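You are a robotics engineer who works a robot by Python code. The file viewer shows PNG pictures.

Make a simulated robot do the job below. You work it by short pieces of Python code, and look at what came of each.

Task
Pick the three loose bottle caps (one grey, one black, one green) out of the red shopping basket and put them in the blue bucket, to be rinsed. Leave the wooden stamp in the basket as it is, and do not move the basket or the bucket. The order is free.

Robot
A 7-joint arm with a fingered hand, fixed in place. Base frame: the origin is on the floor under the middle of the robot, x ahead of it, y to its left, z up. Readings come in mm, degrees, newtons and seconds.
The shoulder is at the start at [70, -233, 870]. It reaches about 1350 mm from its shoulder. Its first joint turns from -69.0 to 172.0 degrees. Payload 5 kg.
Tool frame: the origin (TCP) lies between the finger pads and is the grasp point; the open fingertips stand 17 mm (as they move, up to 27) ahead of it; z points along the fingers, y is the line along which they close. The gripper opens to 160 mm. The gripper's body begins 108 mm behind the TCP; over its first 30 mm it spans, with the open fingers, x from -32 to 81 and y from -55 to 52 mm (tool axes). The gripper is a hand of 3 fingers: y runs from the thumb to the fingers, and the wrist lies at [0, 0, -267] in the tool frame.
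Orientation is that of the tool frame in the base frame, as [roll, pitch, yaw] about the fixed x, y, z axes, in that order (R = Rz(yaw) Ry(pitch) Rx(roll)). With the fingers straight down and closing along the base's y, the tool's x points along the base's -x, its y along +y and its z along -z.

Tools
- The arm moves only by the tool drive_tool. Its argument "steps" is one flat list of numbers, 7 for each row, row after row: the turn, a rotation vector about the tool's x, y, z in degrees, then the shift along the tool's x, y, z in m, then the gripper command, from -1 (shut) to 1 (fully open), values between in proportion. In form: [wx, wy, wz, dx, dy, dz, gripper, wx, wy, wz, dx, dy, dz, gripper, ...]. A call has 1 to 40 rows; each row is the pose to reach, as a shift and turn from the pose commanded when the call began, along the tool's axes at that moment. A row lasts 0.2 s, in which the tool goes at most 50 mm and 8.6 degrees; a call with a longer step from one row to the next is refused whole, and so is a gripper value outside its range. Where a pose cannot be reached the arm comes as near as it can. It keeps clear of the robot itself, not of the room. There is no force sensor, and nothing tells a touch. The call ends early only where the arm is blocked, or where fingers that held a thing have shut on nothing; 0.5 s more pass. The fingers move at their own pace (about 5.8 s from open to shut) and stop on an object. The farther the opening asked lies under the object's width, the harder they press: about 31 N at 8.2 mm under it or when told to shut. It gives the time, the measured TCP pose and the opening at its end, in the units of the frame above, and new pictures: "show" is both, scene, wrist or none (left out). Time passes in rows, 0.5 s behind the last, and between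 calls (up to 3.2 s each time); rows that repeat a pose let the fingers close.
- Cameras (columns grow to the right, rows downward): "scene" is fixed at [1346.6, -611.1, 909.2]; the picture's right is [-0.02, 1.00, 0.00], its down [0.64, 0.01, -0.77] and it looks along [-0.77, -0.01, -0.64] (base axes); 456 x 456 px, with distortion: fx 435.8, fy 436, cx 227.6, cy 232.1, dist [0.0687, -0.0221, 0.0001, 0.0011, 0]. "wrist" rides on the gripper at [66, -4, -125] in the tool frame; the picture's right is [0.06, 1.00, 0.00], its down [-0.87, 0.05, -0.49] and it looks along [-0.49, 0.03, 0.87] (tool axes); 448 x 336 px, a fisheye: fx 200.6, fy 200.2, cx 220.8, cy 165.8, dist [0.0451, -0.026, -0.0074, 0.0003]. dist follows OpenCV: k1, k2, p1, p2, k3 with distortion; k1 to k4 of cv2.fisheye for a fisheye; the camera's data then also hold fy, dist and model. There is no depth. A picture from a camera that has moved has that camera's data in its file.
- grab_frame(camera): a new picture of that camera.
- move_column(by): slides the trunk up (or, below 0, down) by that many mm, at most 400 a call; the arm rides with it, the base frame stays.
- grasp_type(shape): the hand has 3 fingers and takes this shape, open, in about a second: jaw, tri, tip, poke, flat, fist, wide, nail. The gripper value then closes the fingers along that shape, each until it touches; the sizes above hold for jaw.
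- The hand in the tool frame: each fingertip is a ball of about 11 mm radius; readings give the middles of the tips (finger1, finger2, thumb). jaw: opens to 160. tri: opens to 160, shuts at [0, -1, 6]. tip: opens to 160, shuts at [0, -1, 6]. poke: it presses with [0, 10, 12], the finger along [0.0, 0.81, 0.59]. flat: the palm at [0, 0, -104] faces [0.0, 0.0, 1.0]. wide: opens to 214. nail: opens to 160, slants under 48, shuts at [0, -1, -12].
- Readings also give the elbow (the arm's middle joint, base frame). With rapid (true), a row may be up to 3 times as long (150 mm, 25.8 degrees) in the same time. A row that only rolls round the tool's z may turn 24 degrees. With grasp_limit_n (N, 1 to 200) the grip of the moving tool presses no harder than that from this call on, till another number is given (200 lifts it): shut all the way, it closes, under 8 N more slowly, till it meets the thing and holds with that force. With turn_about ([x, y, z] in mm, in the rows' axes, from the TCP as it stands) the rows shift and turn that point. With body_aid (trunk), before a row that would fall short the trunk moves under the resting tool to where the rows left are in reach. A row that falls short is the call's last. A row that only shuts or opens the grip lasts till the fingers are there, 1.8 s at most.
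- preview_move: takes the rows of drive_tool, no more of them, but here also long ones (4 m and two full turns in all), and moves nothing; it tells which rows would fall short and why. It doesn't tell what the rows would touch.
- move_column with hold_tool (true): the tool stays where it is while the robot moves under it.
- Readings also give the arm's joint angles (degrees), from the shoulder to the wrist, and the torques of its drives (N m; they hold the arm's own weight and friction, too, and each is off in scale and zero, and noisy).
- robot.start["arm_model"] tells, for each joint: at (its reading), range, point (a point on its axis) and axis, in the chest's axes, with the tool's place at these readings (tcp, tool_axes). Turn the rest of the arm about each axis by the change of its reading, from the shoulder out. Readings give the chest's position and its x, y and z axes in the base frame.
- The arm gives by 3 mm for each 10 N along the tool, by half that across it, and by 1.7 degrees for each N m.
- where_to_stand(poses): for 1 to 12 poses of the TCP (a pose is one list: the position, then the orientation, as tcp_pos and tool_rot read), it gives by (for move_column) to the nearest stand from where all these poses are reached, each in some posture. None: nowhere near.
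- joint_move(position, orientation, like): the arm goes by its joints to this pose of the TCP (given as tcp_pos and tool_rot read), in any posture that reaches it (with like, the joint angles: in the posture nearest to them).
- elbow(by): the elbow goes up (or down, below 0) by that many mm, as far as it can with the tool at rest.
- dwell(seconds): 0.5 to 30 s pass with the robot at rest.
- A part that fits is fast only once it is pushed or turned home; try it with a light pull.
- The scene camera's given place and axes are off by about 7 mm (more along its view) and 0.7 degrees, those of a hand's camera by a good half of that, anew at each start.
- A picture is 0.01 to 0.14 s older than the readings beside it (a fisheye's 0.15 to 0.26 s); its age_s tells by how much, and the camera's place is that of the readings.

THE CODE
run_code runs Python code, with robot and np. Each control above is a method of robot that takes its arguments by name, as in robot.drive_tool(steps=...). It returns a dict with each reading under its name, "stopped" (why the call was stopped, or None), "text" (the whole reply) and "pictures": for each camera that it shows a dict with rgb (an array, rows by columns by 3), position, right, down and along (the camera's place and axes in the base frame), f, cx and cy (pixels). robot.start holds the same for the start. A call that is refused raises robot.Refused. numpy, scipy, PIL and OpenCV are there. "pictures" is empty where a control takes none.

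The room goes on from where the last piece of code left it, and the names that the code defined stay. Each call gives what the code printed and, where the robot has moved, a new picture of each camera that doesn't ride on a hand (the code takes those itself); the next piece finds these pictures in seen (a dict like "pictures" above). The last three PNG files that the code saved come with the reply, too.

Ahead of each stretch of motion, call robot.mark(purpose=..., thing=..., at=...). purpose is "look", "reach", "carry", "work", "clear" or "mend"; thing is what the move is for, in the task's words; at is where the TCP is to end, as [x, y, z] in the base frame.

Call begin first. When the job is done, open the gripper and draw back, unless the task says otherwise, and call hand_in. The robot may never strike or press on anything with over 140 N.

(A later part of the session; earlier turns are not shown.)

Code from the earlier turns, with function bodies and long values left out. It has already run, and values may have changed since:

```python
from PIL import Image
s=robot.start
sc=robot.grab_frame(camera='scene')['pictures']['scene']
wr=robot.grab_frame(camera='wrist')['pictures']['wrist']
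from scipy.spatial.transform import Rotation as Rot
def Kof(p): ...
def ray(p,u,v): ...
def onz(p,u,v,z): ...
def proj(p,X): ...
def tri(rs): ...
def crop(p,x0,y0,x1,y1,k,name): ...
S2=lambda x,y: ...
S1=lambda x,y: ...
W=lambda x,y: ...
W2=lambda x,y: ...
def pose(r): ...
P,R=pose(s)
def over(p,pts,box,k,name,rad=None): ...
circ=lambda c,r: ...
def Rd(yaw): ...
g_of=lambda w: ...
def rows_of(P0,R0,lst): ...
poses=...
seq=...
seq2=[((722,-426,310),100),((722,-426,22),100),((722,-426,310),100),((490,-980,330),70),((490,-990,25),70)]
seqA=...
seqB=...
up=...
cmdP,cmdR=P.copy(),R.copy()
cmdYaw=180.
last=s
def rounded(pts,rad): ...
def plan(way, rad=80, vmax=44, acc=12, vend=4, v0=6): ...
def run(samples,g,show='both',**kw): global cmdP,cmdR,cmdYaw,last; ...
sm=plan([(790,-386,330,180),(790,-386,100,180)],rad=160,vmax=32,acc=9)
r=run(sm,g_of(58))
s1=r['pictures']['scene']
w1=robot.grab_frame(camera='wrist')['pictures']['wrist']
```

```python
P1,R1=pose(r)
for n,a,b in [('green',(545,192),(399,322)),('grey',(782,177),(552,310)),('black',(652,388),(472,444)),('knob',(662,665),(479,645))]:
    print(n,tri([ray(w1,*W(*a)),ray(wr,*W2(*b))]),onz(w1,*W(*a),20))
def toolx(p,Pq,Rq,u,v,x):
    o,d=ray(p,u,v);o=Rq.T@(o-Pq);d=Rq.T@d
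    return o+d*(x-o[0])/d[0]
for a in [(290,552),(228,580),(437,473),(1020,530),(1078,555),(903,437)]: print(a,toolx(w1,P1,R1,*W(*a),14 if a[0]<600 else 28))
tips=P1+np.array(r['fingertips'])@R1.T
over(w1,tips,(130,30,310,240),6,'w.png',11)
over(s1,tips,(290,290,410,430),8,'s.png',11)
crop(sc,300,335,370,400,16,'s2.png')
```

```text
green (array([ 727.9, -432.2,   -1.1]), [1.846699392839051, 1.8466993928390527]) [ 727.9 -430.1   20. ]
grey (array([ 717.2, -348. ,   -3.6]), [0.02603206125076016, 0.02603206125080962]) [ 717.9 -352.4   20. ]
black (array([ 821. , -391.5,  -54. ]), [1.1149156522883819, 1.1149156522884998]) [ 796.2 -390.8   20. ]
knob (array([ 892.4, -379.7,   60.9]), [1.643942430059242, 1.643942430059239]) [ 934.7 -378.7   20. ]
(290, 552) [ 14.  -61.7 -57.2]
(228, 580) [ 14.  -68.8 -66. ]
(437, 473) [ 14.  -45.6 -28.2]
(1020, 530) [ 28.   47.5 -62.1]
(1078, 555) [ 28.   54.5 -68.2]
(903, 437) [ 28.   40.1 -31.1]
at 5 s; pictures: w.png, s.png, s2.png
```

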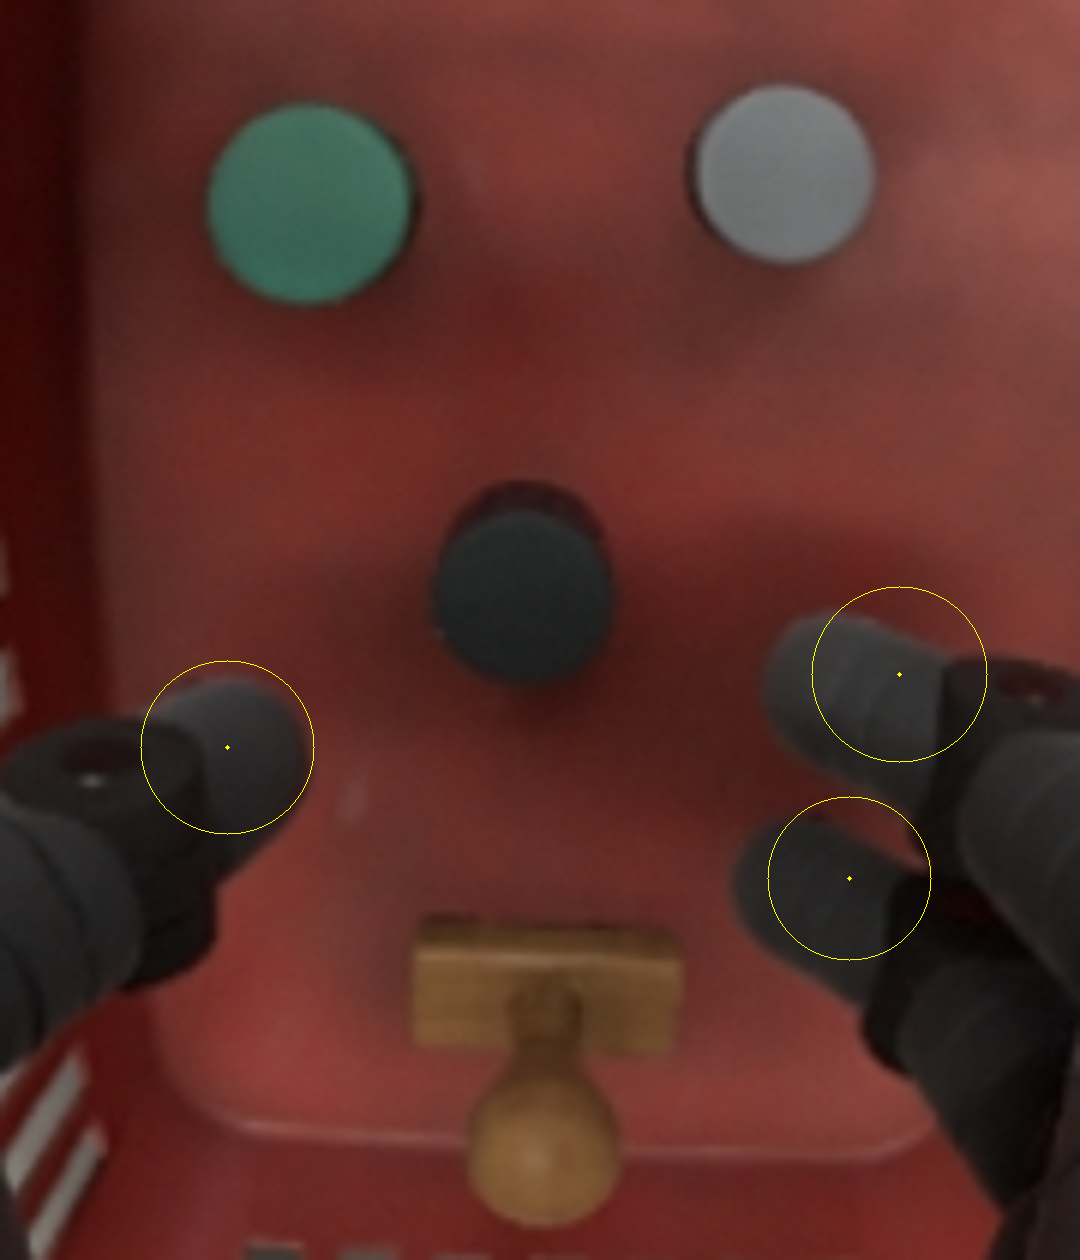

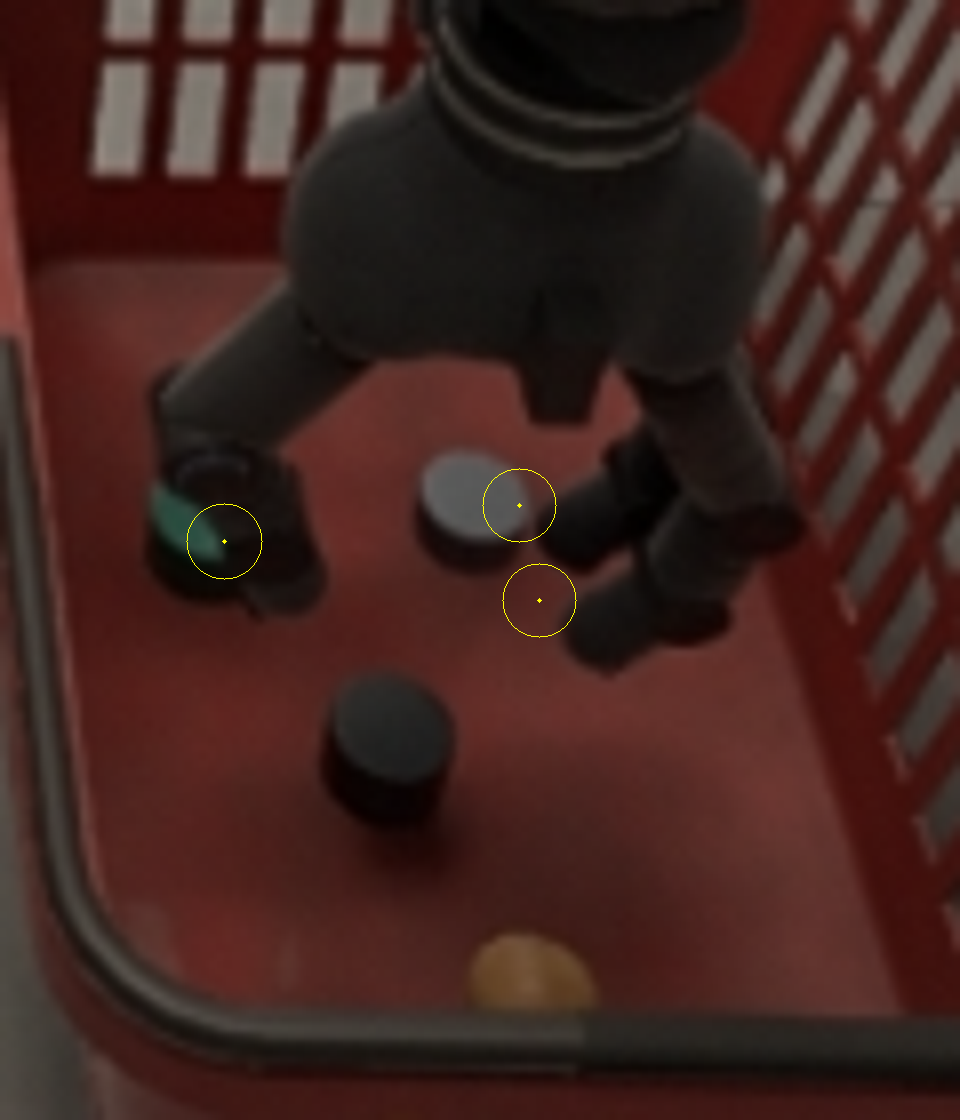

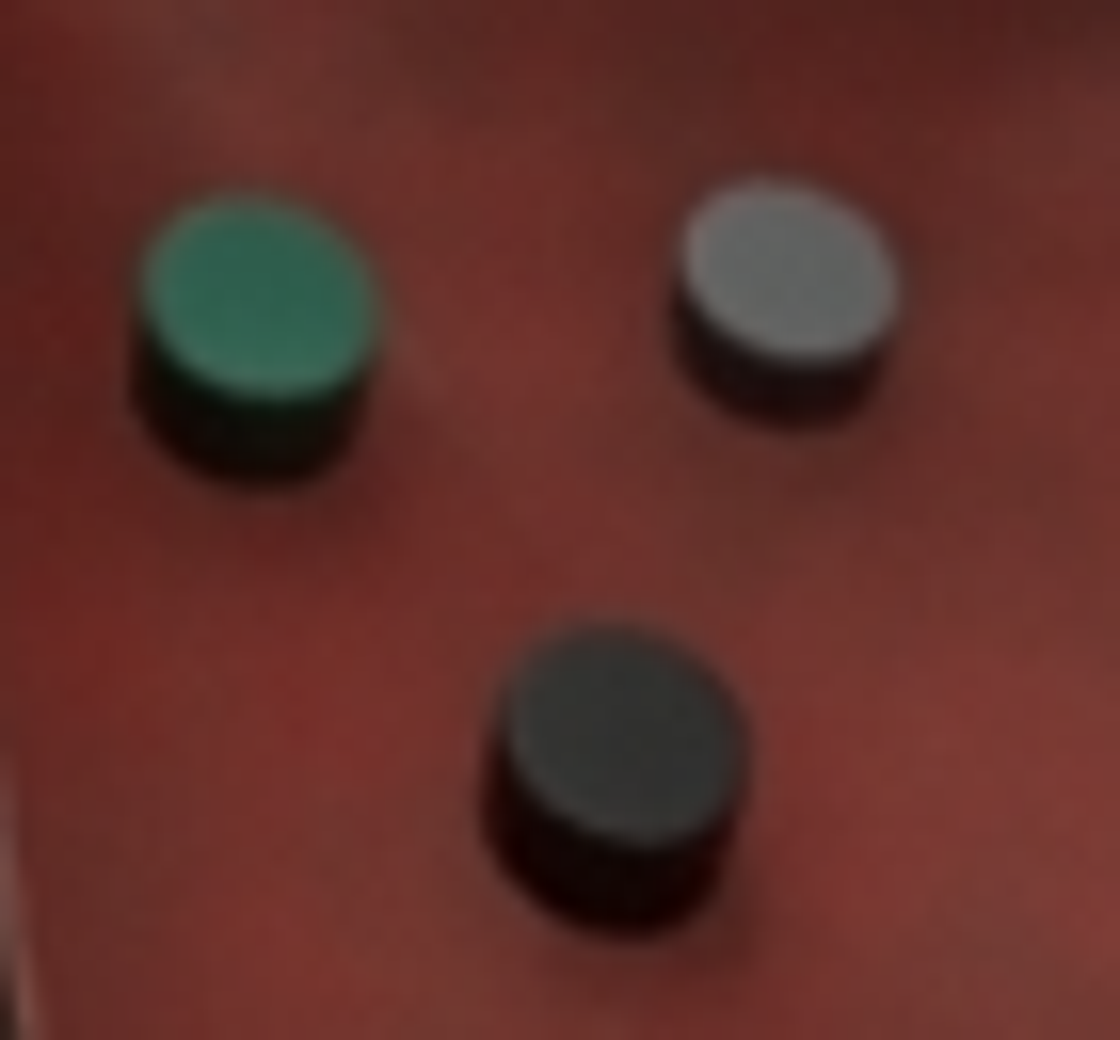

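```python
from scipy.optimize import least_squares
def C(x0,y0,k): return lambda x,y:(x0+(x+.5)/k-.5,y0+(y+.5)/k-.5)
S3=C(300,335,16);W3=C(130,30,6);S4=C(290,290,8);S5=C(310,40,7);W5=C(60,110,4)
views={'sc':(sc,None),'w0':(wr,(P,R)),'w1':(w1,(P1,R1))}
obs=[('sc','green',S3(260,298),.3),('sc','grey',S3(789,271),.3),('sc','black',S3(626,735),.3),('sc','knob',S2(482,921),.6),
('w0','green',W2(399,322),.3),('w0','grey',W2(552,310),.3),('w0','black',W2(472,445),.4),('w0','knob',W2(479,645),.5),
('w1','green',W3(309,203),.3),('w1','grey',W3(785,174),.3),('w1','black',W3(523,598),.3),('w1','knob',W3(543,1153),.5)]
for n,a,b in [('h1',(129,350),(430,476)),('h2',(150,512),(446,563)),('h3',(853,355),(801,497)),('h4',(932,522),(783,579))]:
    obs+=[('sc',n,S2(*a),.8),('w0',n,W(*b),.8)]
obs+=[('w0','sl1',W2(365,707),.6),('w1','sl1',W(513,712),.7),('w0','sl2',W2(624,716),.6),('w1','sl2',W(823,722),.7),
('w0','st1',W2(437,575),.6),('w1','st1',W3(413,950),.6),('w0','st2',W2(537,578),.6),('w1','st2',W3(683,962),.6),
('sc','fl',S1(384,786),.6),('w0','fl',C(0,20,9)(735,577),.6)]
t0=P+np.array(s['fingertips'])@R.T; t1=P1+np.array(r['fingertips'])@R1.T
fixed=[('sc',t0[2],S5(148,792),1.3),('sc',t0[1],S5(853,808),1.3),('sc',t1[2],S4(290,580),1.3),('sc',t1[0],S4(575,530),1.3),('sc',t1[1],S4(603,635),1.3),
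('w1',t1[2],W3(235,750),4),('w1',t1[0],W3(835,685),6),('w1',t1[1],W3(800,885),6)]
def adj(p,e,PR=None,e2=None):
    q=dict(p); Rm=np.eye(3) if PR is None else PR[1]
    dR=Rot.from_rotvec(Rm@e[3:6]+(0 if e2 is None else e2[3:6]),degrees=True).as_matrix()
    q['position']=p['position']+Rm@e[:3]+(0 if e2 is None else e2[:3])
    for k in('right','down','along'): q[k]=dR@p[k]
    return q
def bundle(zpri={}):
    names=sorted({o[1] for o in obs}); wv=[k for k in views if views[k][1] is not None]
    X0=[tri([ray(views[o[0]][0],*o[2]) for o in obs if o[1]==n])[0] for n in names]
    def cams(x):
        return {k:(adj(v[0],x[:6]) if v[1] is None else adj(v[0],x[6:12],v[1],x[12+6*wv.index(k):18+6*wv.index(k)])) for k,v in views.items()}
    m=12+6*len(wv)
    def f(x):
        cs=cams(x);Xs=dict(zip(names,x[m:].reshape(-1,3)))
        res=list(x[:m]/np.r_[[7,7,7,.6,.6,.6,3,3,4,.4,.4,.4],[.6,.6,.6,.15,.15,.15]*len(wv)])
        for v,n,uv,sg in obs: res+=list((proj(cs[v],Xs[n])[0]-uv)/sg)
        for v,X,uv,sg in fixed: res+=list((proj(cs[v],X)[0]-uv)/sg)
        res.append(Xs['fl'][2]/.5)
        for n,(z,sg) in zpri.items(): res.append((Xs[n][2]-z)/sg)
        return np.array(res)
    o=least_squares(f,np.r_[np.zeros(m),np.ravel(X0)])
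    sd=np.sqrt(np.diag(np.linalg.inv(o.jac.T@o.jac)))
    print('cost',o.cost,'scene',o.x[:6],'wrist',o.x[6:12])
    for i,n in enumerate(names): print(n,o.x[m+3*i:m+3*i+3],sd[m+3*i:m+3*i+3])
    return o.x[:6],o.x[6:12],dict(zip(names,o.x[m:].reshape(-1,3))),cams(o.x)
eS,eW,XS,cs=bundle()
for n,a,b in [('green',(268,402),(262,488)),('grey',(802,363),(795,430)),('black',(640,848),(628,940))]:
    A=onz(cs['sc'],*S3(*a),XS[n][2]); zs=np.linspace(-20,30,501)
    vv=proj(cs['sc'],[[A[0],A[1],z] for z in zs])[:,1]; z=zs[np.argmin(abs(vv-S3(*b)[1]))]
    print(n,'height',XS[n][2]-z,'floor',z)
```

```text
cost 12.87425909934375 scene [-1.4 -2.8  2.2 -0.9  0.4 -0. ] wrist [ 5.7  1.8 -8.5  0.2 -0.4  0. ]
black [ 792.6 -389.3   26.6] [1.5 1.3 2.1]
fl [ 583.2 -839.6   -0. ] [3.  2.7 0.5]
green [ 722.8 -429.2   27. ] [1.6 1.3 2.2]
grey [ 712.9 -349.5   21.7] [1.7 1.3 2.5]
h1 [ 742.5 -515.8  235.8] [2.2 1.7 2.5]
h2 [ 824.7 -514.5  237.1] [2.3 1.7 2.6]
h3 [ 742.5 -228.3  236.3] [2.2 1.8 2.8]
h4 [ 823.1 -227.8  235.1] [2.2 1.9 2.9]
knob [ 891.4 -379.5   68.6] [1.7 1.4 2.1]
sl1 [ 966.5 -452.3   36. ] [7.8 2.7 7.3]
sl2 [ 957.9 -292.3   41.6] [5.8 2.7 5.6]
st1 [ 879.8 -409.7   18.4] [12.6  2.3 17.5]
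st2 [ 874.7 -349.9   24.5] [ 7.3  2.2 10.1]
green height 21.410165930304803 floor 5.600000000000001
grey height 16.627357746362716 floor 5.100000000000001
black height 23.097114852534755 floor 3.5
at 5 s; pictures: none, as the robot has not moved
```

```python
robot.mark(purpose='reach',thing='black bottle cap',at=[792,-391,24])
sm=plan([(792,-391,60,180),(792,-391,23.5,180)],rad=20,vmax=22,acc=7,vend=3)
n=len(sm); sm=np.vstack([sm,sm[-1:],sm[-1:]])
r=run(sm,[g_of(58)]*n+[-1,-1],grasp_limit_n=10)
w2=robot.grab_frame(camera='wrist')['pictures']['wrist']; P2,R2=pose(r)
Image.fromarray(w2['rgb']).resize((1344,1008),Image.BICUBIC).save('w.png')
crop(r['pictures']['scene'],290,290,410,430,8,'s.png')
```

```text
cmd [ 792.  -391.    23.5] 180.0 rows 9 stopped None
time: 9.0
tcp_pos: [791.8, -392.0, 24.9]
tool_rot: [179.9, 0.1, -179.9]
gripper_width: 26.4
shape: jaw
fingertips: [[15.5, 25.7, 6.3], [-15.2, 24.3, 6.0], [-0.6, -22.4, 4.0]]
joint angles: [68.8, 35.4, -117.2, 64.3, -46.9, -0.4, 33.3]
joint torques: [48.47, 7.71, 12.7, 1.04, -0.18, 0.13, 0.21]
elbow: [509.6, -532.4, 684.6]
joints allow a turn about the tool's z of: [160.0, -220.0]
trunk travel left (down, up): [-260.0, 680.0]
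chest position: [4.3, -3.6, 870.4]
chest axes: [[1.0, 0.0, -0.0048], [0.0, 1.0, 0.0043], [0.0048, -0.0043, 1.0]]
at 9 s; pictures: scene, w.png, s.png
```

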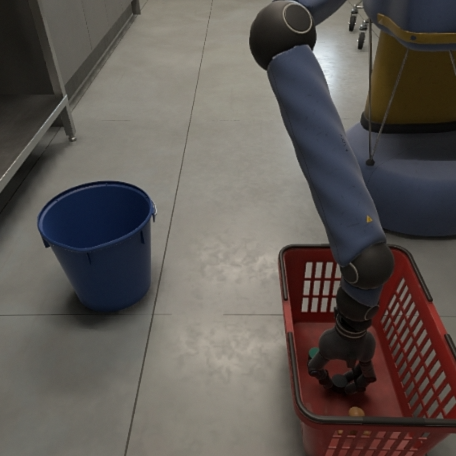

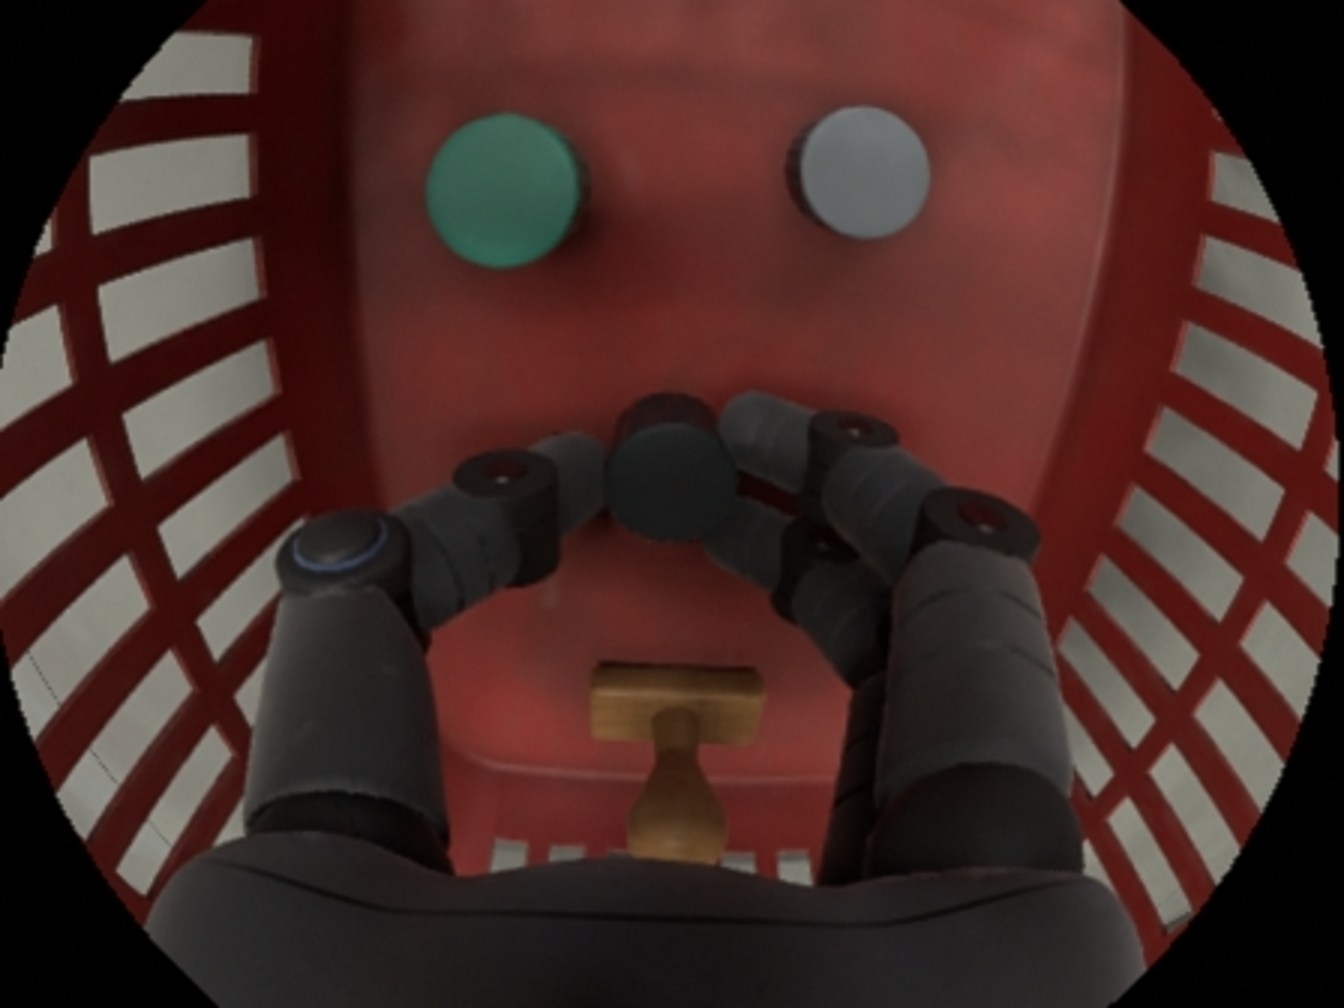

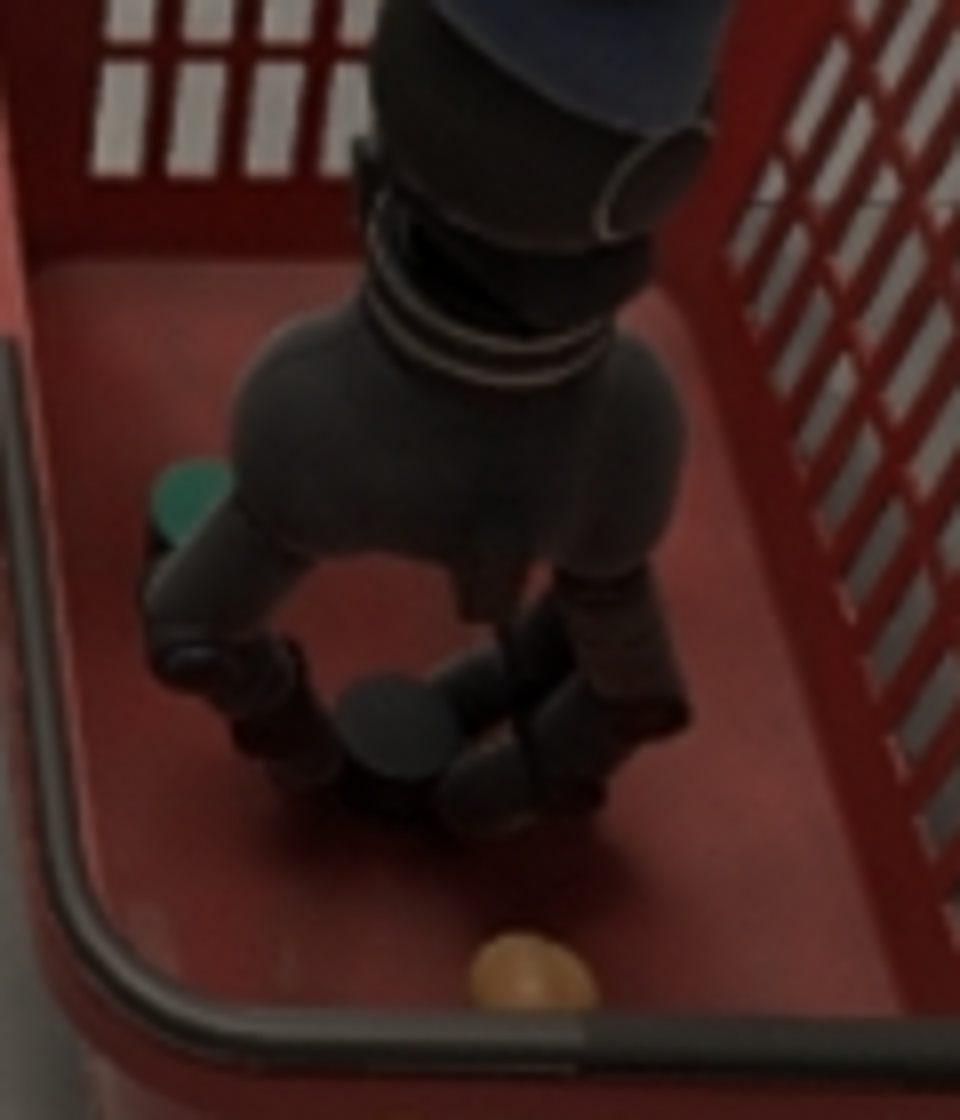

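```python
views['w2']=(w2,(P2,R2))
obs+=[('w2','green',W(503.5,191),.4),('w2','grey',W(865,172.5),.4),('w2','st1',W(591,680),.8),('w2','st2',W(766,687),.8)]
eS,eW,XS,cs=bundle()
S6=C(20,165,7)
rimpx=[(135,420),(150,345),(260,240),(420,160),(605,128),(760,145),(880,210),(925,290),(890,380),(800,470),(170,500)]
botpx=[(450,985),(520,1018),(610,1028),(720,1008),(820,960),(890,900)]
def fitc(pts):
    pts=np.array(pts)[:,:2]
    o=least_squares(lambda c:np.linalg.norm(pts-c[:2],axis=1)-c[2],np.r_[pts.mean(0)-[30,0],100]);return o.x,np.abs(o.fun).max()
for z in (240,250,260,270,280): print(z,fitc([onz(cs['sc'],*S6(*a),z) for a in rimpx]))
W6=C(0,20,9)
print(fitc([onz(cs['sc'],*S6(*a),2) for a in botpx]+[onz(cs['w0'],*W6(*a),2) for a in [(620,175),(662,245),(676,330),(665,430),(630,515)]]))
print('spout',tri([ray(cs['sc'],*S6(400,592)),ray(cs['w0'],*W6(100,905))]))
print('rib',tri([ray(cs['sc'],*S6(865,548)),ray(cs['w0'],*W6(342,555))]))
```

```text
cost 15.430945655065097 scene [-1.4 -2.7  3.  -0.9  0.3 -0. ] wrist [ 6.4  1.6 -9.2  0.2 -0.5  0. ]
black [ 792.7 -389.3   26.2] [1.5 1.2 2.1]
fl [ 583.3 -839.9   -0. ] [2.9 2.6 0.5]
green [ 722.8 -429.2   26.5] [1.5 1.3 2. ]
grey [ 712.7 -349.4   20.9] [1.6 1.3 2.3]
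h1 [ 742.6 -515.9  235.8] [2.2 1.7 2.5]
h2 [ 824.8 -514.6  237.2] [2.3 1.7 2.6]
h3 [ 742.5 -228.1  236.1] [2.2 1.8 2.8]
h4 [ 823.2 -227.6  235.1] [2.2 1.9 2.8]
knob [ 891.7 -379.5   68.6] [1.7 1.4 2.1]
sl1 [ 966.6 -452.3   36.3] [7.8 2.7 7.2]
sl2 [ 958.3 -292.    41.8] [5.8 2.6 5.4]
st1 [ 887.  -410.9    8.5] [4.3 1.6 5.1]
st2 [ 882.4 -347.7   13.5] [3.8 1.7 4.5]
240 (array([ 449.6, -976.2,  137.8]), np.float64(3.058289439257635))
250 (array([ 462.9, -970.8,  135.8]), np.float64(3.012790429137823))
260 (array([ 476.2, -965.5,  133.7]), np.float64(2.967291417831831))
270 (array([ 489.6, -960.1,  131.7]), np.float64(2.921792407461197))
280 (array([ 502.9, -954.7,  129.6]), np.float64(2.876293398110505))
(array([ 474.3, -965.8,  102.8]), np.float64(2.555852912282006))
spout (array([ 619.7, -971.2,  260.9]), [4.005840666388427, 4.005840666388426])
rib (array([ 532.8, -847. ,  208.4]), [0.3370665354176808, 0.3370665354178873])
at 9 s; pictures: none, as the robot has not moved
```

```python
from scipy.optimize import differential_evolution
BC=np.array([475.,-966.])
handpts=np.array([[15,-76,85],[-15,-76,85],[29,70,85],[-29,70,85],[81,22,135],[81,-26,135],[-35,55,135],[-35,-57,135]],float)
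fingpts=np.array([[sx,y] for sx in(15,-15) for y in(24,34,42)]+[[0,-24],[0,-34],[0,-42]],float)
def clear(xy,yaw,others):
    M=Rd(yaw)[:2,:2]
    wall=(100+24*handpts[:,2]/260-np.linalg.norm(xy+handpts[:,:2]@M.T,axis=1)).min()
    c=99
    for o in others: c=min(c,np.linalg.norm(xy-o)-34,np.linalg.norm(xy+fingpts@M.T-o,axis=1).min()-28)
    return wall,c
def cost(x):
    x=x.reshape(3,3);v=[]
    for i in range(3):
        w,c=clear(x[i,:2],x[i,2],x[:i,:2]);v+=[w-5,c]
    return -min(v)
o=differential_evolution(cost,[(-50,50),(-50,50),(135,165),(-50,50),(-50,50),(100,140),(-50,50),(-50,50),(50,100)],seed=0,maxiter=250,tol=1e-3)
spots=o.x.reshape(3,3);print(spots,-o.fun)
T=BC+spots[0,:2];yw=spots[0,2]
sm=plan([(792,-391,345,180),(T[0],T[1],345,yw),(T[0],T[1],285,yw)],rad=[110,70],vmax=46,acc=12)
print(len(sm));print(sm)
print(robot.preview_move(steps=rows_of(cmdP,cmdR,[(q[:3],Rd(q[3]),-1) for q in sm]))['text'])
```

```text
[[ 33.3  -9.2 165. ]
 [  0.8  18.1 140. ]
 [-25.9 -26.7  50. ]] 8.47770041000264
26
[[ 792.  -391.    34.9  180. ]
 [ 792.  -391.    57.4  180. ]
 [ 792.  -391.    91.2  180. ]
 [ 792.  -391.   134.4  180. ]
 [ 792.  -391.   178.8  180. ]
 [ 792.  -391.   223.2  180. ]
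 [ 790.8 -393.6  267.4  179.9]
 [ 783.5 -408.6  308.2  179.5]
 [ 768.4 -439.7  335.1  178.7]
 [ 749.5 -478.5  344.6  177.7]
 [ 730.1 -518.4  345.   176.7]
 [ 710.7 -558.4  345.   175.7]
 [ 691.3 -598.3  345.   174.7]
 [ 672.  -638.2  345.   173.6]
 [ 652.6 -678.2  345.   172.6]
 [ 633.2 -718.1  345.   171.6]
 [ 613.8 -758.   345.   170.6]
 [ 594.4 -798.   345.   169.5]
 [ 575.  -837.9  345.   168.5]
 [ 555.6 -877.8  345.   167.5]
 [ 537.8 -914.5  344.9  166.5]
 [ 523.2 -944.5  339.5  165.8]
 [ 513.5 -964.5  324.2  165.3]
 [ 509.5 -972.8  305.9  165. ]
 [ 508.5 -974.9  292.2  165. ]
 [ 508.3 -975.2  285.   165. ]]
every row is in reach
fingertips at the last pose, as now bent (base frame): [[499.0, -946.0, 282.0], [527.0, -956.0, 282.0], [501.0, -996.0, 284.0]]
at 9 s; pictures: scene
```

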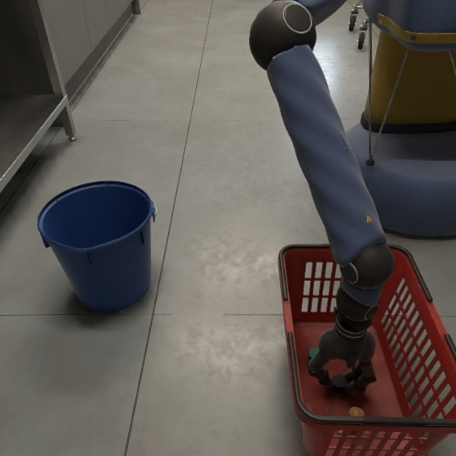

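```python
robot.mark(purpose='carry',thing='black bottle cap',at=[float(T[0]),float(T[1]),28])
sm=plan([(792,-391,322,180),(T[0],T[1],322,yw),(T[0],T[1],235,yw)],rad=[110,70],vmax=46,acc=12)
r=run(sm,-1)
w3=robot.grab_frame(camera='wrist')['pictures']['wrist']; P3,R3=pose(r)
w3c=adj(w3,eW,(P3,R3))
over(w3c,np.vstack([circ((475,-966,5),99),circ((475,-966,260),126)]),(0,0,448,336),3,'w.png')
```

```text
cmd [ 508.3 -975.2  235. ] 164.97560426718326 rows 26 stopped None
time: 14.8
tcp_pos: [506.5, -974.7, 238.9]
tool_rot: [-179.8, 0.0, 164.9]
gripper_width: 25.4
shape: jaw
fingertips: [[14.9, 25.4, 6.2], [-14.1, 22.6, 6.0], [-0.3, -23.0, 5.3]]
joint angles: [84.3, 80.4, -123.1, 64.1, -53.7, 14.3, 4.2]
joint torques: [20.62, 6.09, 13.36, -3.16, -0.16, 0.06, 0.29]
elbow: [191.7, -781.2, 835.6]
joints allow a turn about the tool's z of: [170.0, -180.0]
trunk travel left (down, up): [-260.0, 680.0]
chest position: [2.4, -6.4, 868.4]
chest axes: [[1.0, 0.0, -0.0025], [0.0, 1.0, 0.0072], [0.0025, -0.0072, 1.0]]
at 15 s; pictures: scene, w.png
```

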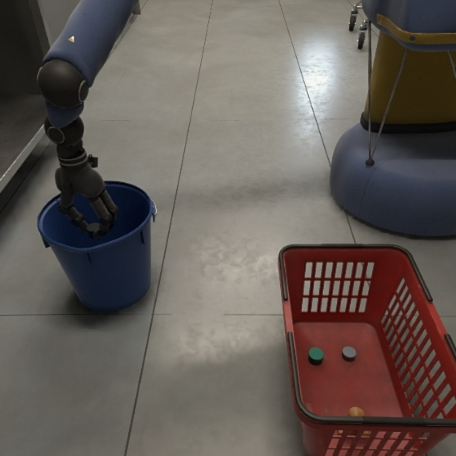

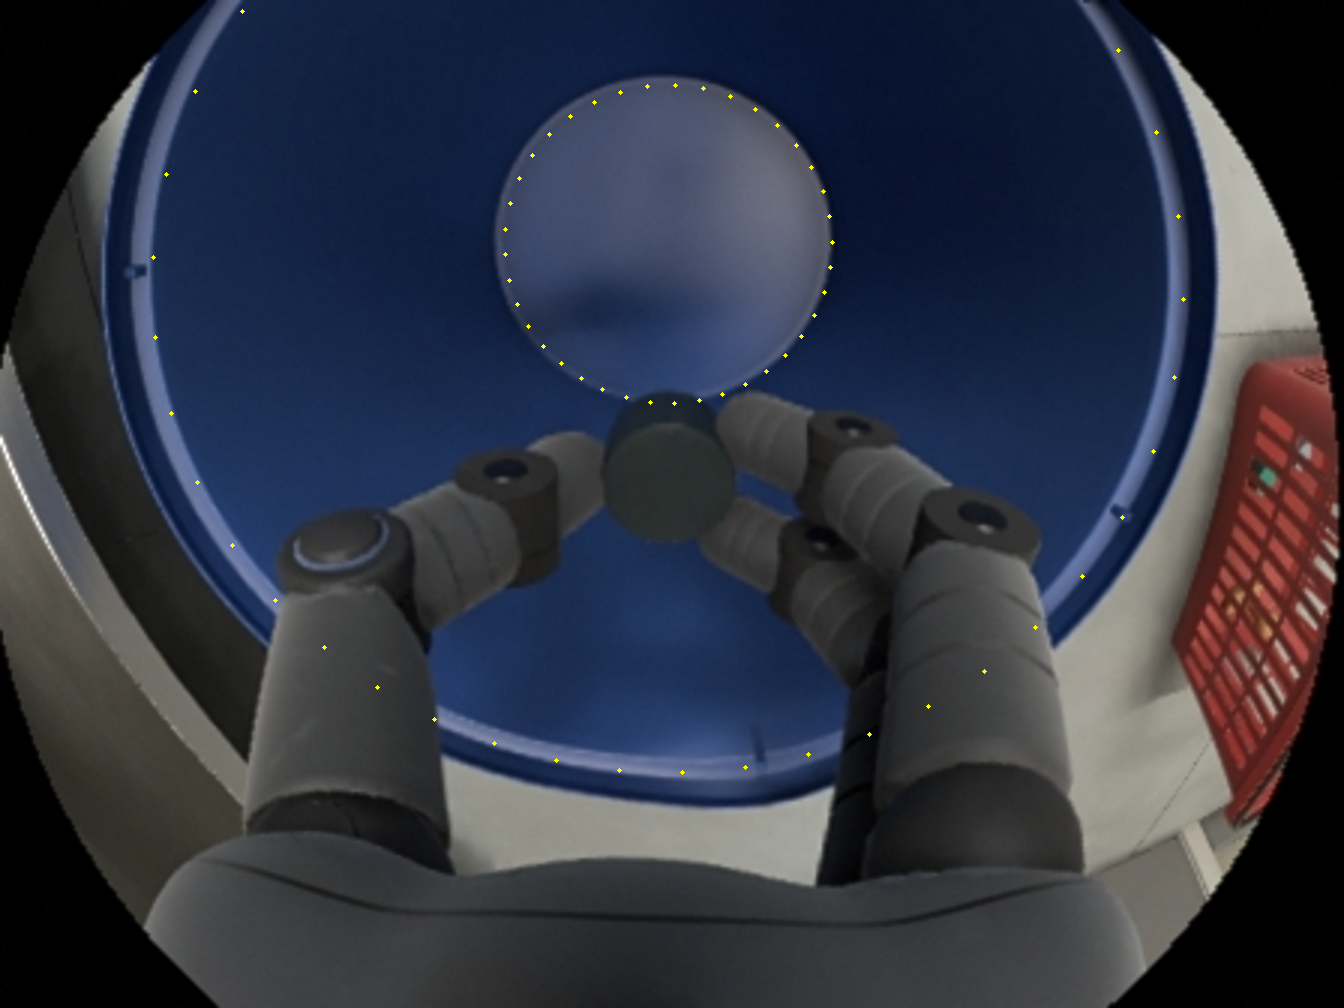

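```python
edge3=[(495,235),(545,120),(665,75),(785,123),(833,240),(790,350),(545,355)]
print([(z,fitc([onz(w3c,*W(*a),z) for a in edge3])) for z in (3,10)])
sm=plan([(T[0],T[1]-1,26,yw)],vmax=40,acc=10,vend=3)
r=run(sm,-1)
w4=robot.grab_frame(camera='wrist')['pictures']['wrist']; P4,R4=pose(r)
w4c=adj(w4,eW,(P4,R4))
over(w4c,np.vstack([circ((472,-968,5),102)]),(0,0,448,336),3,'w.png')
```

```text
[(3, (array([ 471.8, -968. ,  103.1]), np.float64(0.6936181310234986))), (10, (array([ 471.1, -967.8,  101.1]), np.float64(0.6805043143641853)))]
cmd [ 508.3 -976.2   26. ] 164.97560426718326 rows 10 stopped None
time: 17.5
tcp_pos: [507.9, -976.5, 27.9]
tool_rot: [179.9, 0.3, 164.8]
gripper_width: 25.4
shape: jaw
fingertips: [[14.9, 25.4, 6.2], [-14.1, 22.6, 6.0], [-0.3, -23.0, 5.3]]
joint angles: [54.2, 62.7, -119.0, 40.1, -31.0, 28.1, 13.7]
joint torques: [25.78, 32.29, 5.77, -7.49, -0.17, 0.06, 0.22]
elbow: [292.0, -716.7, 688.8]
joints allow a turn about the tool's z of: [360.0, -200.0]
trunk travel left (down, up): [-260.0, 680.0]
chest position: [2.9, -6.2, 868.4]
chest axes: [[1.0, 0.0, -0.003], [0.0, 1.0, 0.0069], [0.003, -0.0069, 1.0]]
at 18 s; pictures: scene, w.png
```

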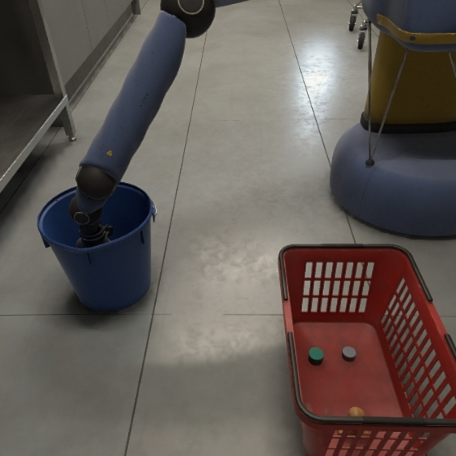

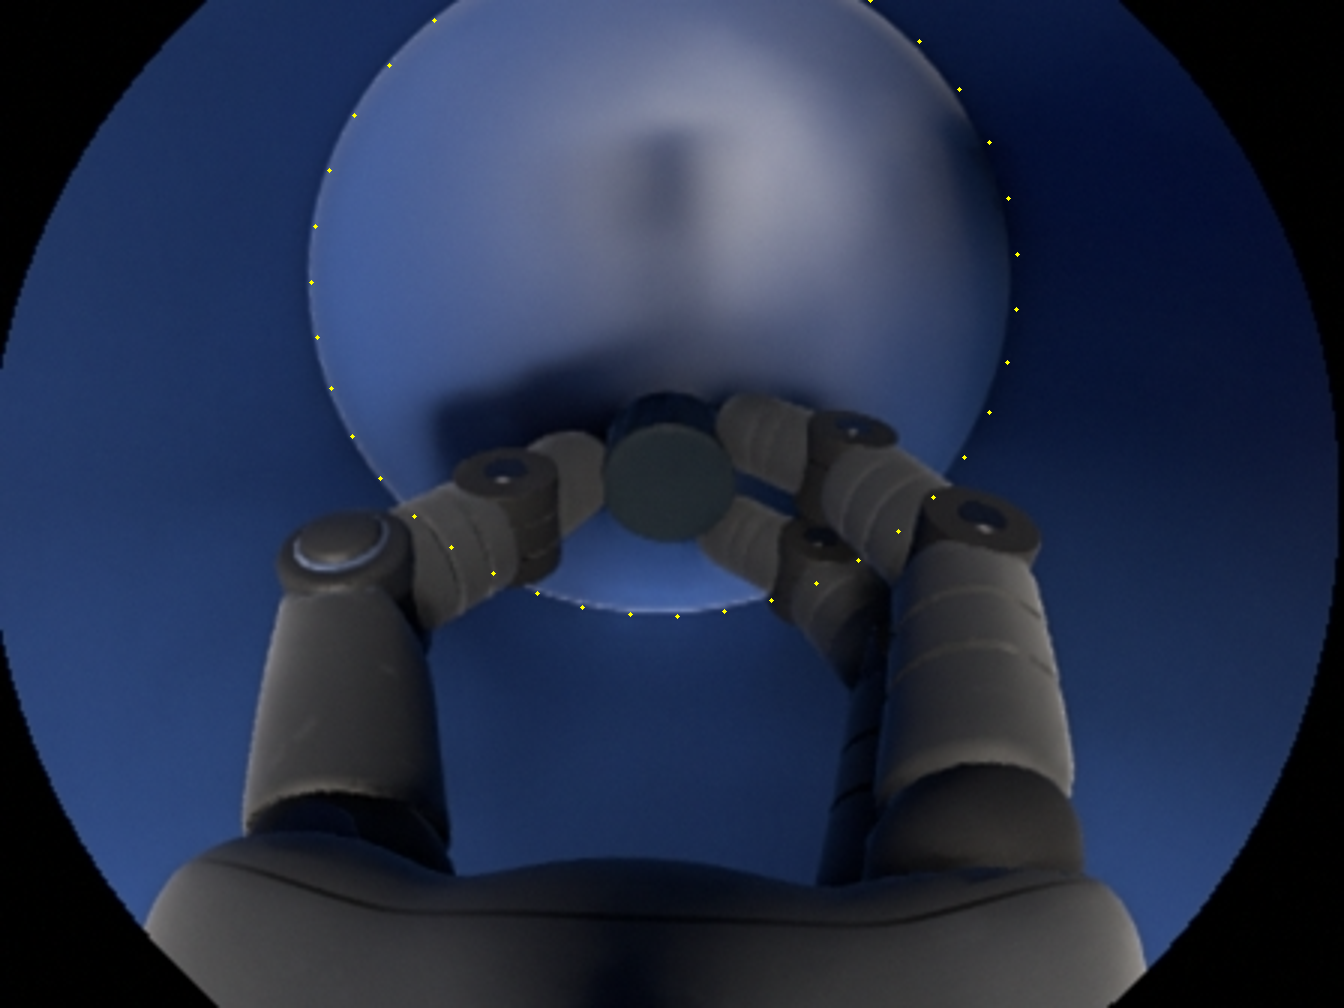

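```python
def release(thing,zrel,ztop=235,wopen=46,wnext=56):
    x,y=cmdP[:2];yw=cmdYaw
    robot.mark(purpose='clear',thing=thing,at=[float(x),float(y),ztop])
    up=plan([(x,y,ztop,yw)],vmax=44,acc=12,vend=8)
    pre=[[x,y,zrel,yw]]*2; g=[-1,g_of(wopen)]
    if abs(zrel-cmdP[2])<.1: pre=pre[1:];g=g[1:]
    return run(np.vstack([pre,up]),g+[g_of(wopen) if q[2]<150 else g_of(wnext) for q in up])
r=release('black bottle cap',24)
w5=robot.grab_frame(camera='wrist')['pictures']['wrist']; P5,R5=pose(r)
w5c=adj(w5,eW,(P5,R5))
over(w5c,np.vstack([circ((472,-968,4),102)]),(0,0,448,336),3,'w.png')
```

```text
cmd [ 508.3 -976.2  235. ] 164.97560426718326 rows 11 stopped None
time: 20.9
tcp_pos: [506.3, -975.5, 235.9]
tool_rot: [180.0, 0.4, 164.8]
gripper_width: 55.4
shape: jaw
fingertips: [[14.8, 38.7, 6.6], [-15.0, 37.2, 5.0], [0.2, -39.6, 4.1]]
joint angles: [80.1, 80.6, -117.9, 63.6, -54.3, 13.9, 3.3]
joint torques: [19.35, 8.78, 13.49, -3.21, -0.23, 0.2, 0.19]
elbow: [188.7, -783.5, 831.2]
joints allow a turn about the tool's z of: [170.0, -180.0]
trunk travel left (down, up): [-260.0, 680.0]
chest position: [2.3, -6.3, 868.8]
chest axes: [[1.0, 0.0, -0.0023], [0.0, 1.0, 0.0071], [0.0023, -0.0071, 1.0]]
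at 21 s; pictures: scene, w.png
```

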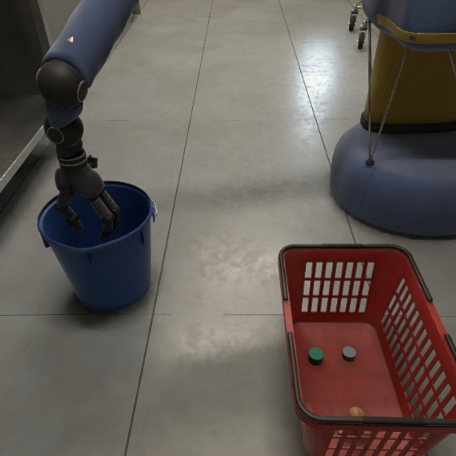

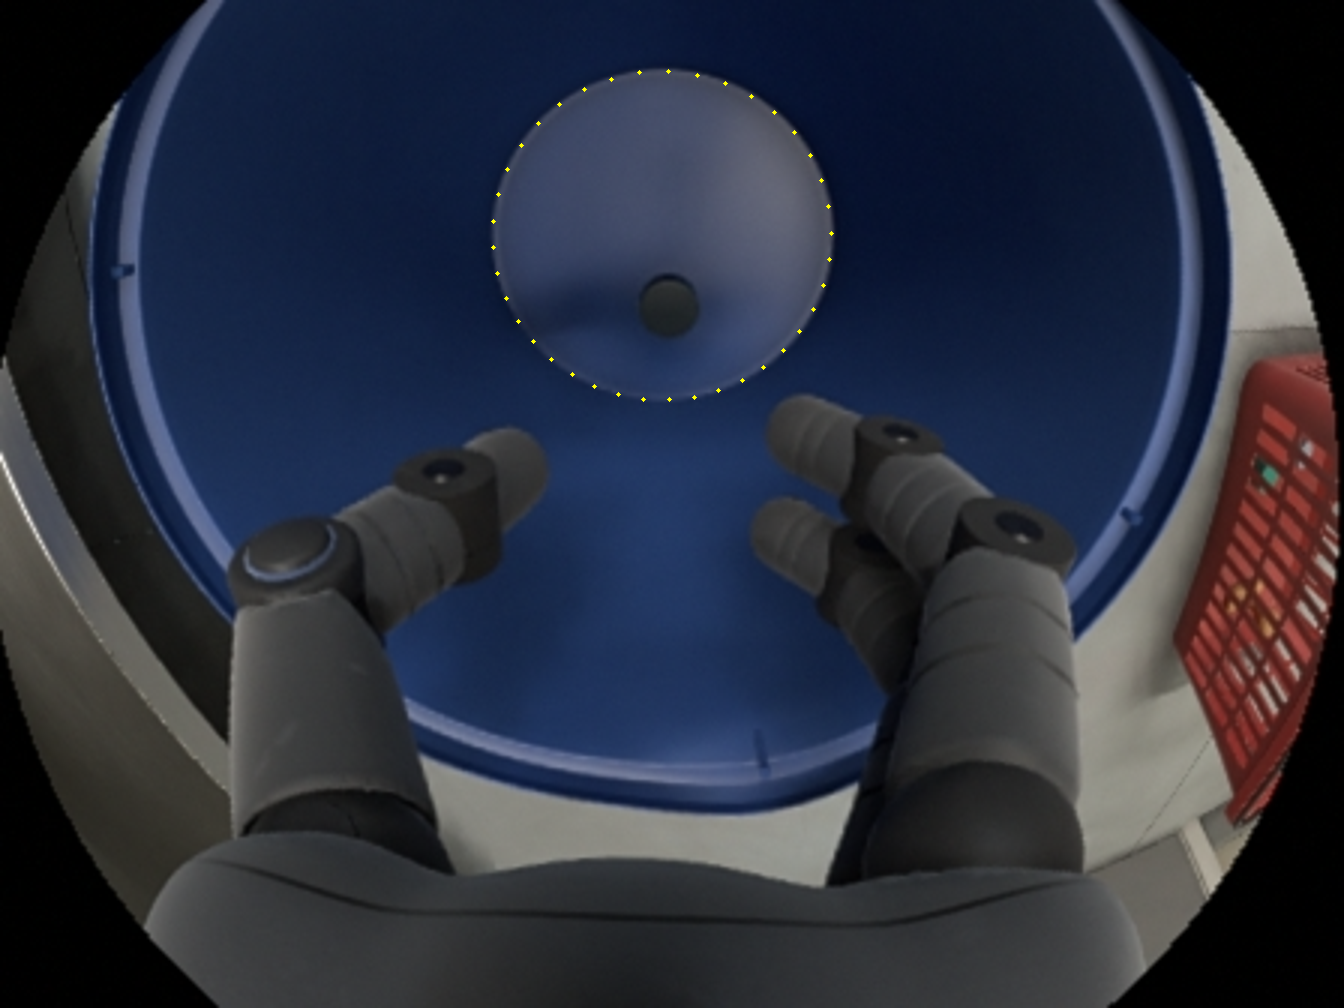

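```python
blackB=onz(w5c,*W(669,309),27);print(blackB)
G=XS['grey'][:2]-1.5*Rd(140)[:2,1]
robot.mark(purpose='reach',thing='grey bottle cap',at=[float(G[0]),float(G[1]),23])
sm=plan([(cmdP[0],cmdP[1],318,cmdYaw),(G[0],G[1],318,140),(G[0],G[1],23,140)],rad=[70,120],vmax=46,acc=11,vend=3)
pv=robot.preview_move(steps=rows_of(cmdP,cmdR,[(q[:3],Rd(q[3]),g_of(56)) for q in sm]))['text'];print(pv)
if pv.startswith('every'):
    r=run(sm,g_of(56))
    w6=robot.grab_frame(camera='wrist')['pictures']['wrist']; P6,R6=pose(r)
    w6c=adj(w6,eW,(P6,R6))
    over(w6c,np.vstack([XS['grey'],XS['green']]),(0,0,448,336),3,'w.png')
```

```text
[ 509.2 -971.3   27. ]
every row is in reach
fingertips at the last pose, as now bent (base frame): [[725.0, -312.0, 19.0], [748.0, -332.0, 19.0], [686.0, -382.0, 20.0]]
cmd [ 711.8 -350.5   23. ] 140.0 rows 26 stopped None
time: 26.4
tcp_pos: [712.5, -349.8, 25.0]
tool_rot: [-179.8, 0.1, 139.8]
gripper_width: 55.4
shape: jaw
fingertips: [[14.8, 38.7, 6.6], [-15.0, 37.2, 5.0], [0.2, -39.6, 4.1]]
joint angles: [66.3, 39.7, -113.7, 77.6, -48.3, -10.4, 78.4]
joint torques: [44.66, 9.4, 14.0, 4.26, -0.12, 0.08, 0.2]
elbow: [481.9, -563.7, 672.5]
joints allow a turn about the tool's z of: [110.0, -260.0]
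trunk travel left (down, up): [-260.0, 680.0]
chest position: [3.9, -4.4, 869.2]
chest axes: [[1.0, 0.0, -0.0045], [0.0, 1.0, 0.0044], [0.0045, -0.0044, 1.0]]
at 26 s; pictures: scene, w.png
```

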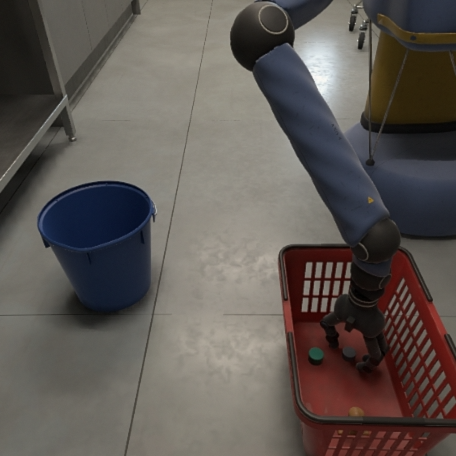

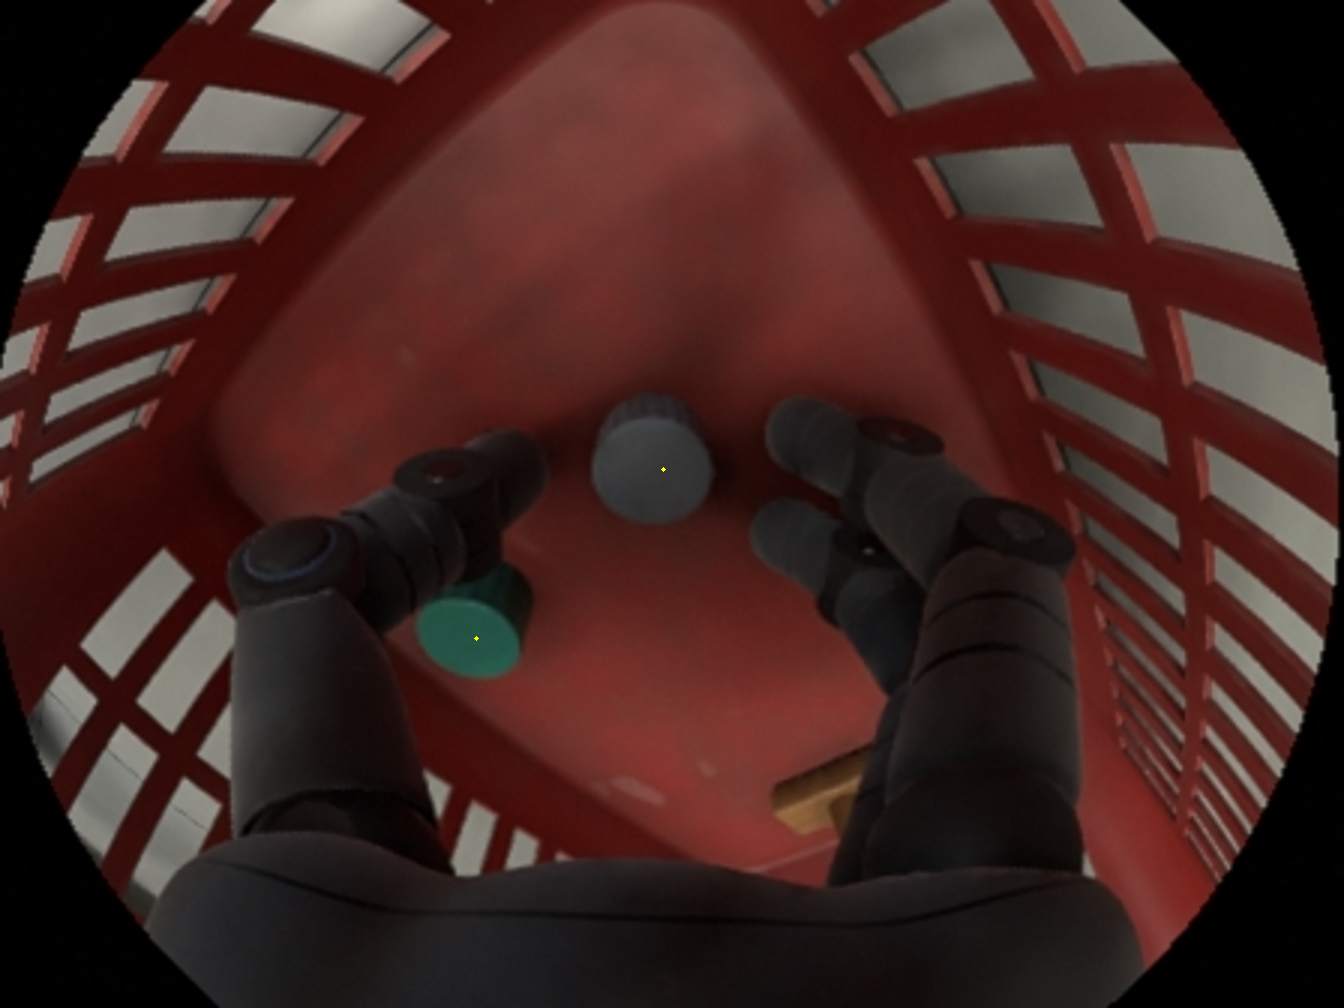

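```python
q=cmdP[:2]-2.5*cmdR[:2,1]
sm=np.array([[q[0],q[1],20.7,140]]*3)
r=run(sm,[g_of(56),-1,-1],grasp_limit_n=10)
w7=robot.grab_frame(camera='wrist')['pictures']['wrist']; P7,R7=pose(r)
Image.fromarray(w7['rgb']).resize((1344,1008),Image.BICUBIC).save('w.png')
crop(r['pictures']['scene'],290,270,410,410,8,'s.png')
```

```text
cmd [ 710.2 -352.4   20.7] 140.0 rows 3 stopped None
time: 28.9
tcp_pos: [710.2, -352.3, 23.6]
tool_rot: [-179.8, 0.1, 139.8]
gripper_width: 24.0
shape: jaw
fingertips: [[14.7, 23.6, 6.0], [-15.0, 18.5, 6.5], [0.1, -22.6, 4.1]]
joint angles: [66.2, 39.9, -113.7, 77.7, -48.1, -10.5, 78.3]
joint torques: [43.28, 8.54, 13.75, 4.18, -0.19, 0.16, 0.2]
elbow: [479.4, -563.2, 672.2]
joints allow a turn about the tool's z of: [110.0, -260.0]
trunk travel left (down, up): [-260.0, 680.0]
chest position: [3.8, -4.4, 869.2]
chest axes: [[1.0, 0.0, -0.0044], [0.0, 1.0, 0.0044], [0.0044, -0.0044, 1.0]]
at 29 s; pictures: scene, w.png, s.png
```

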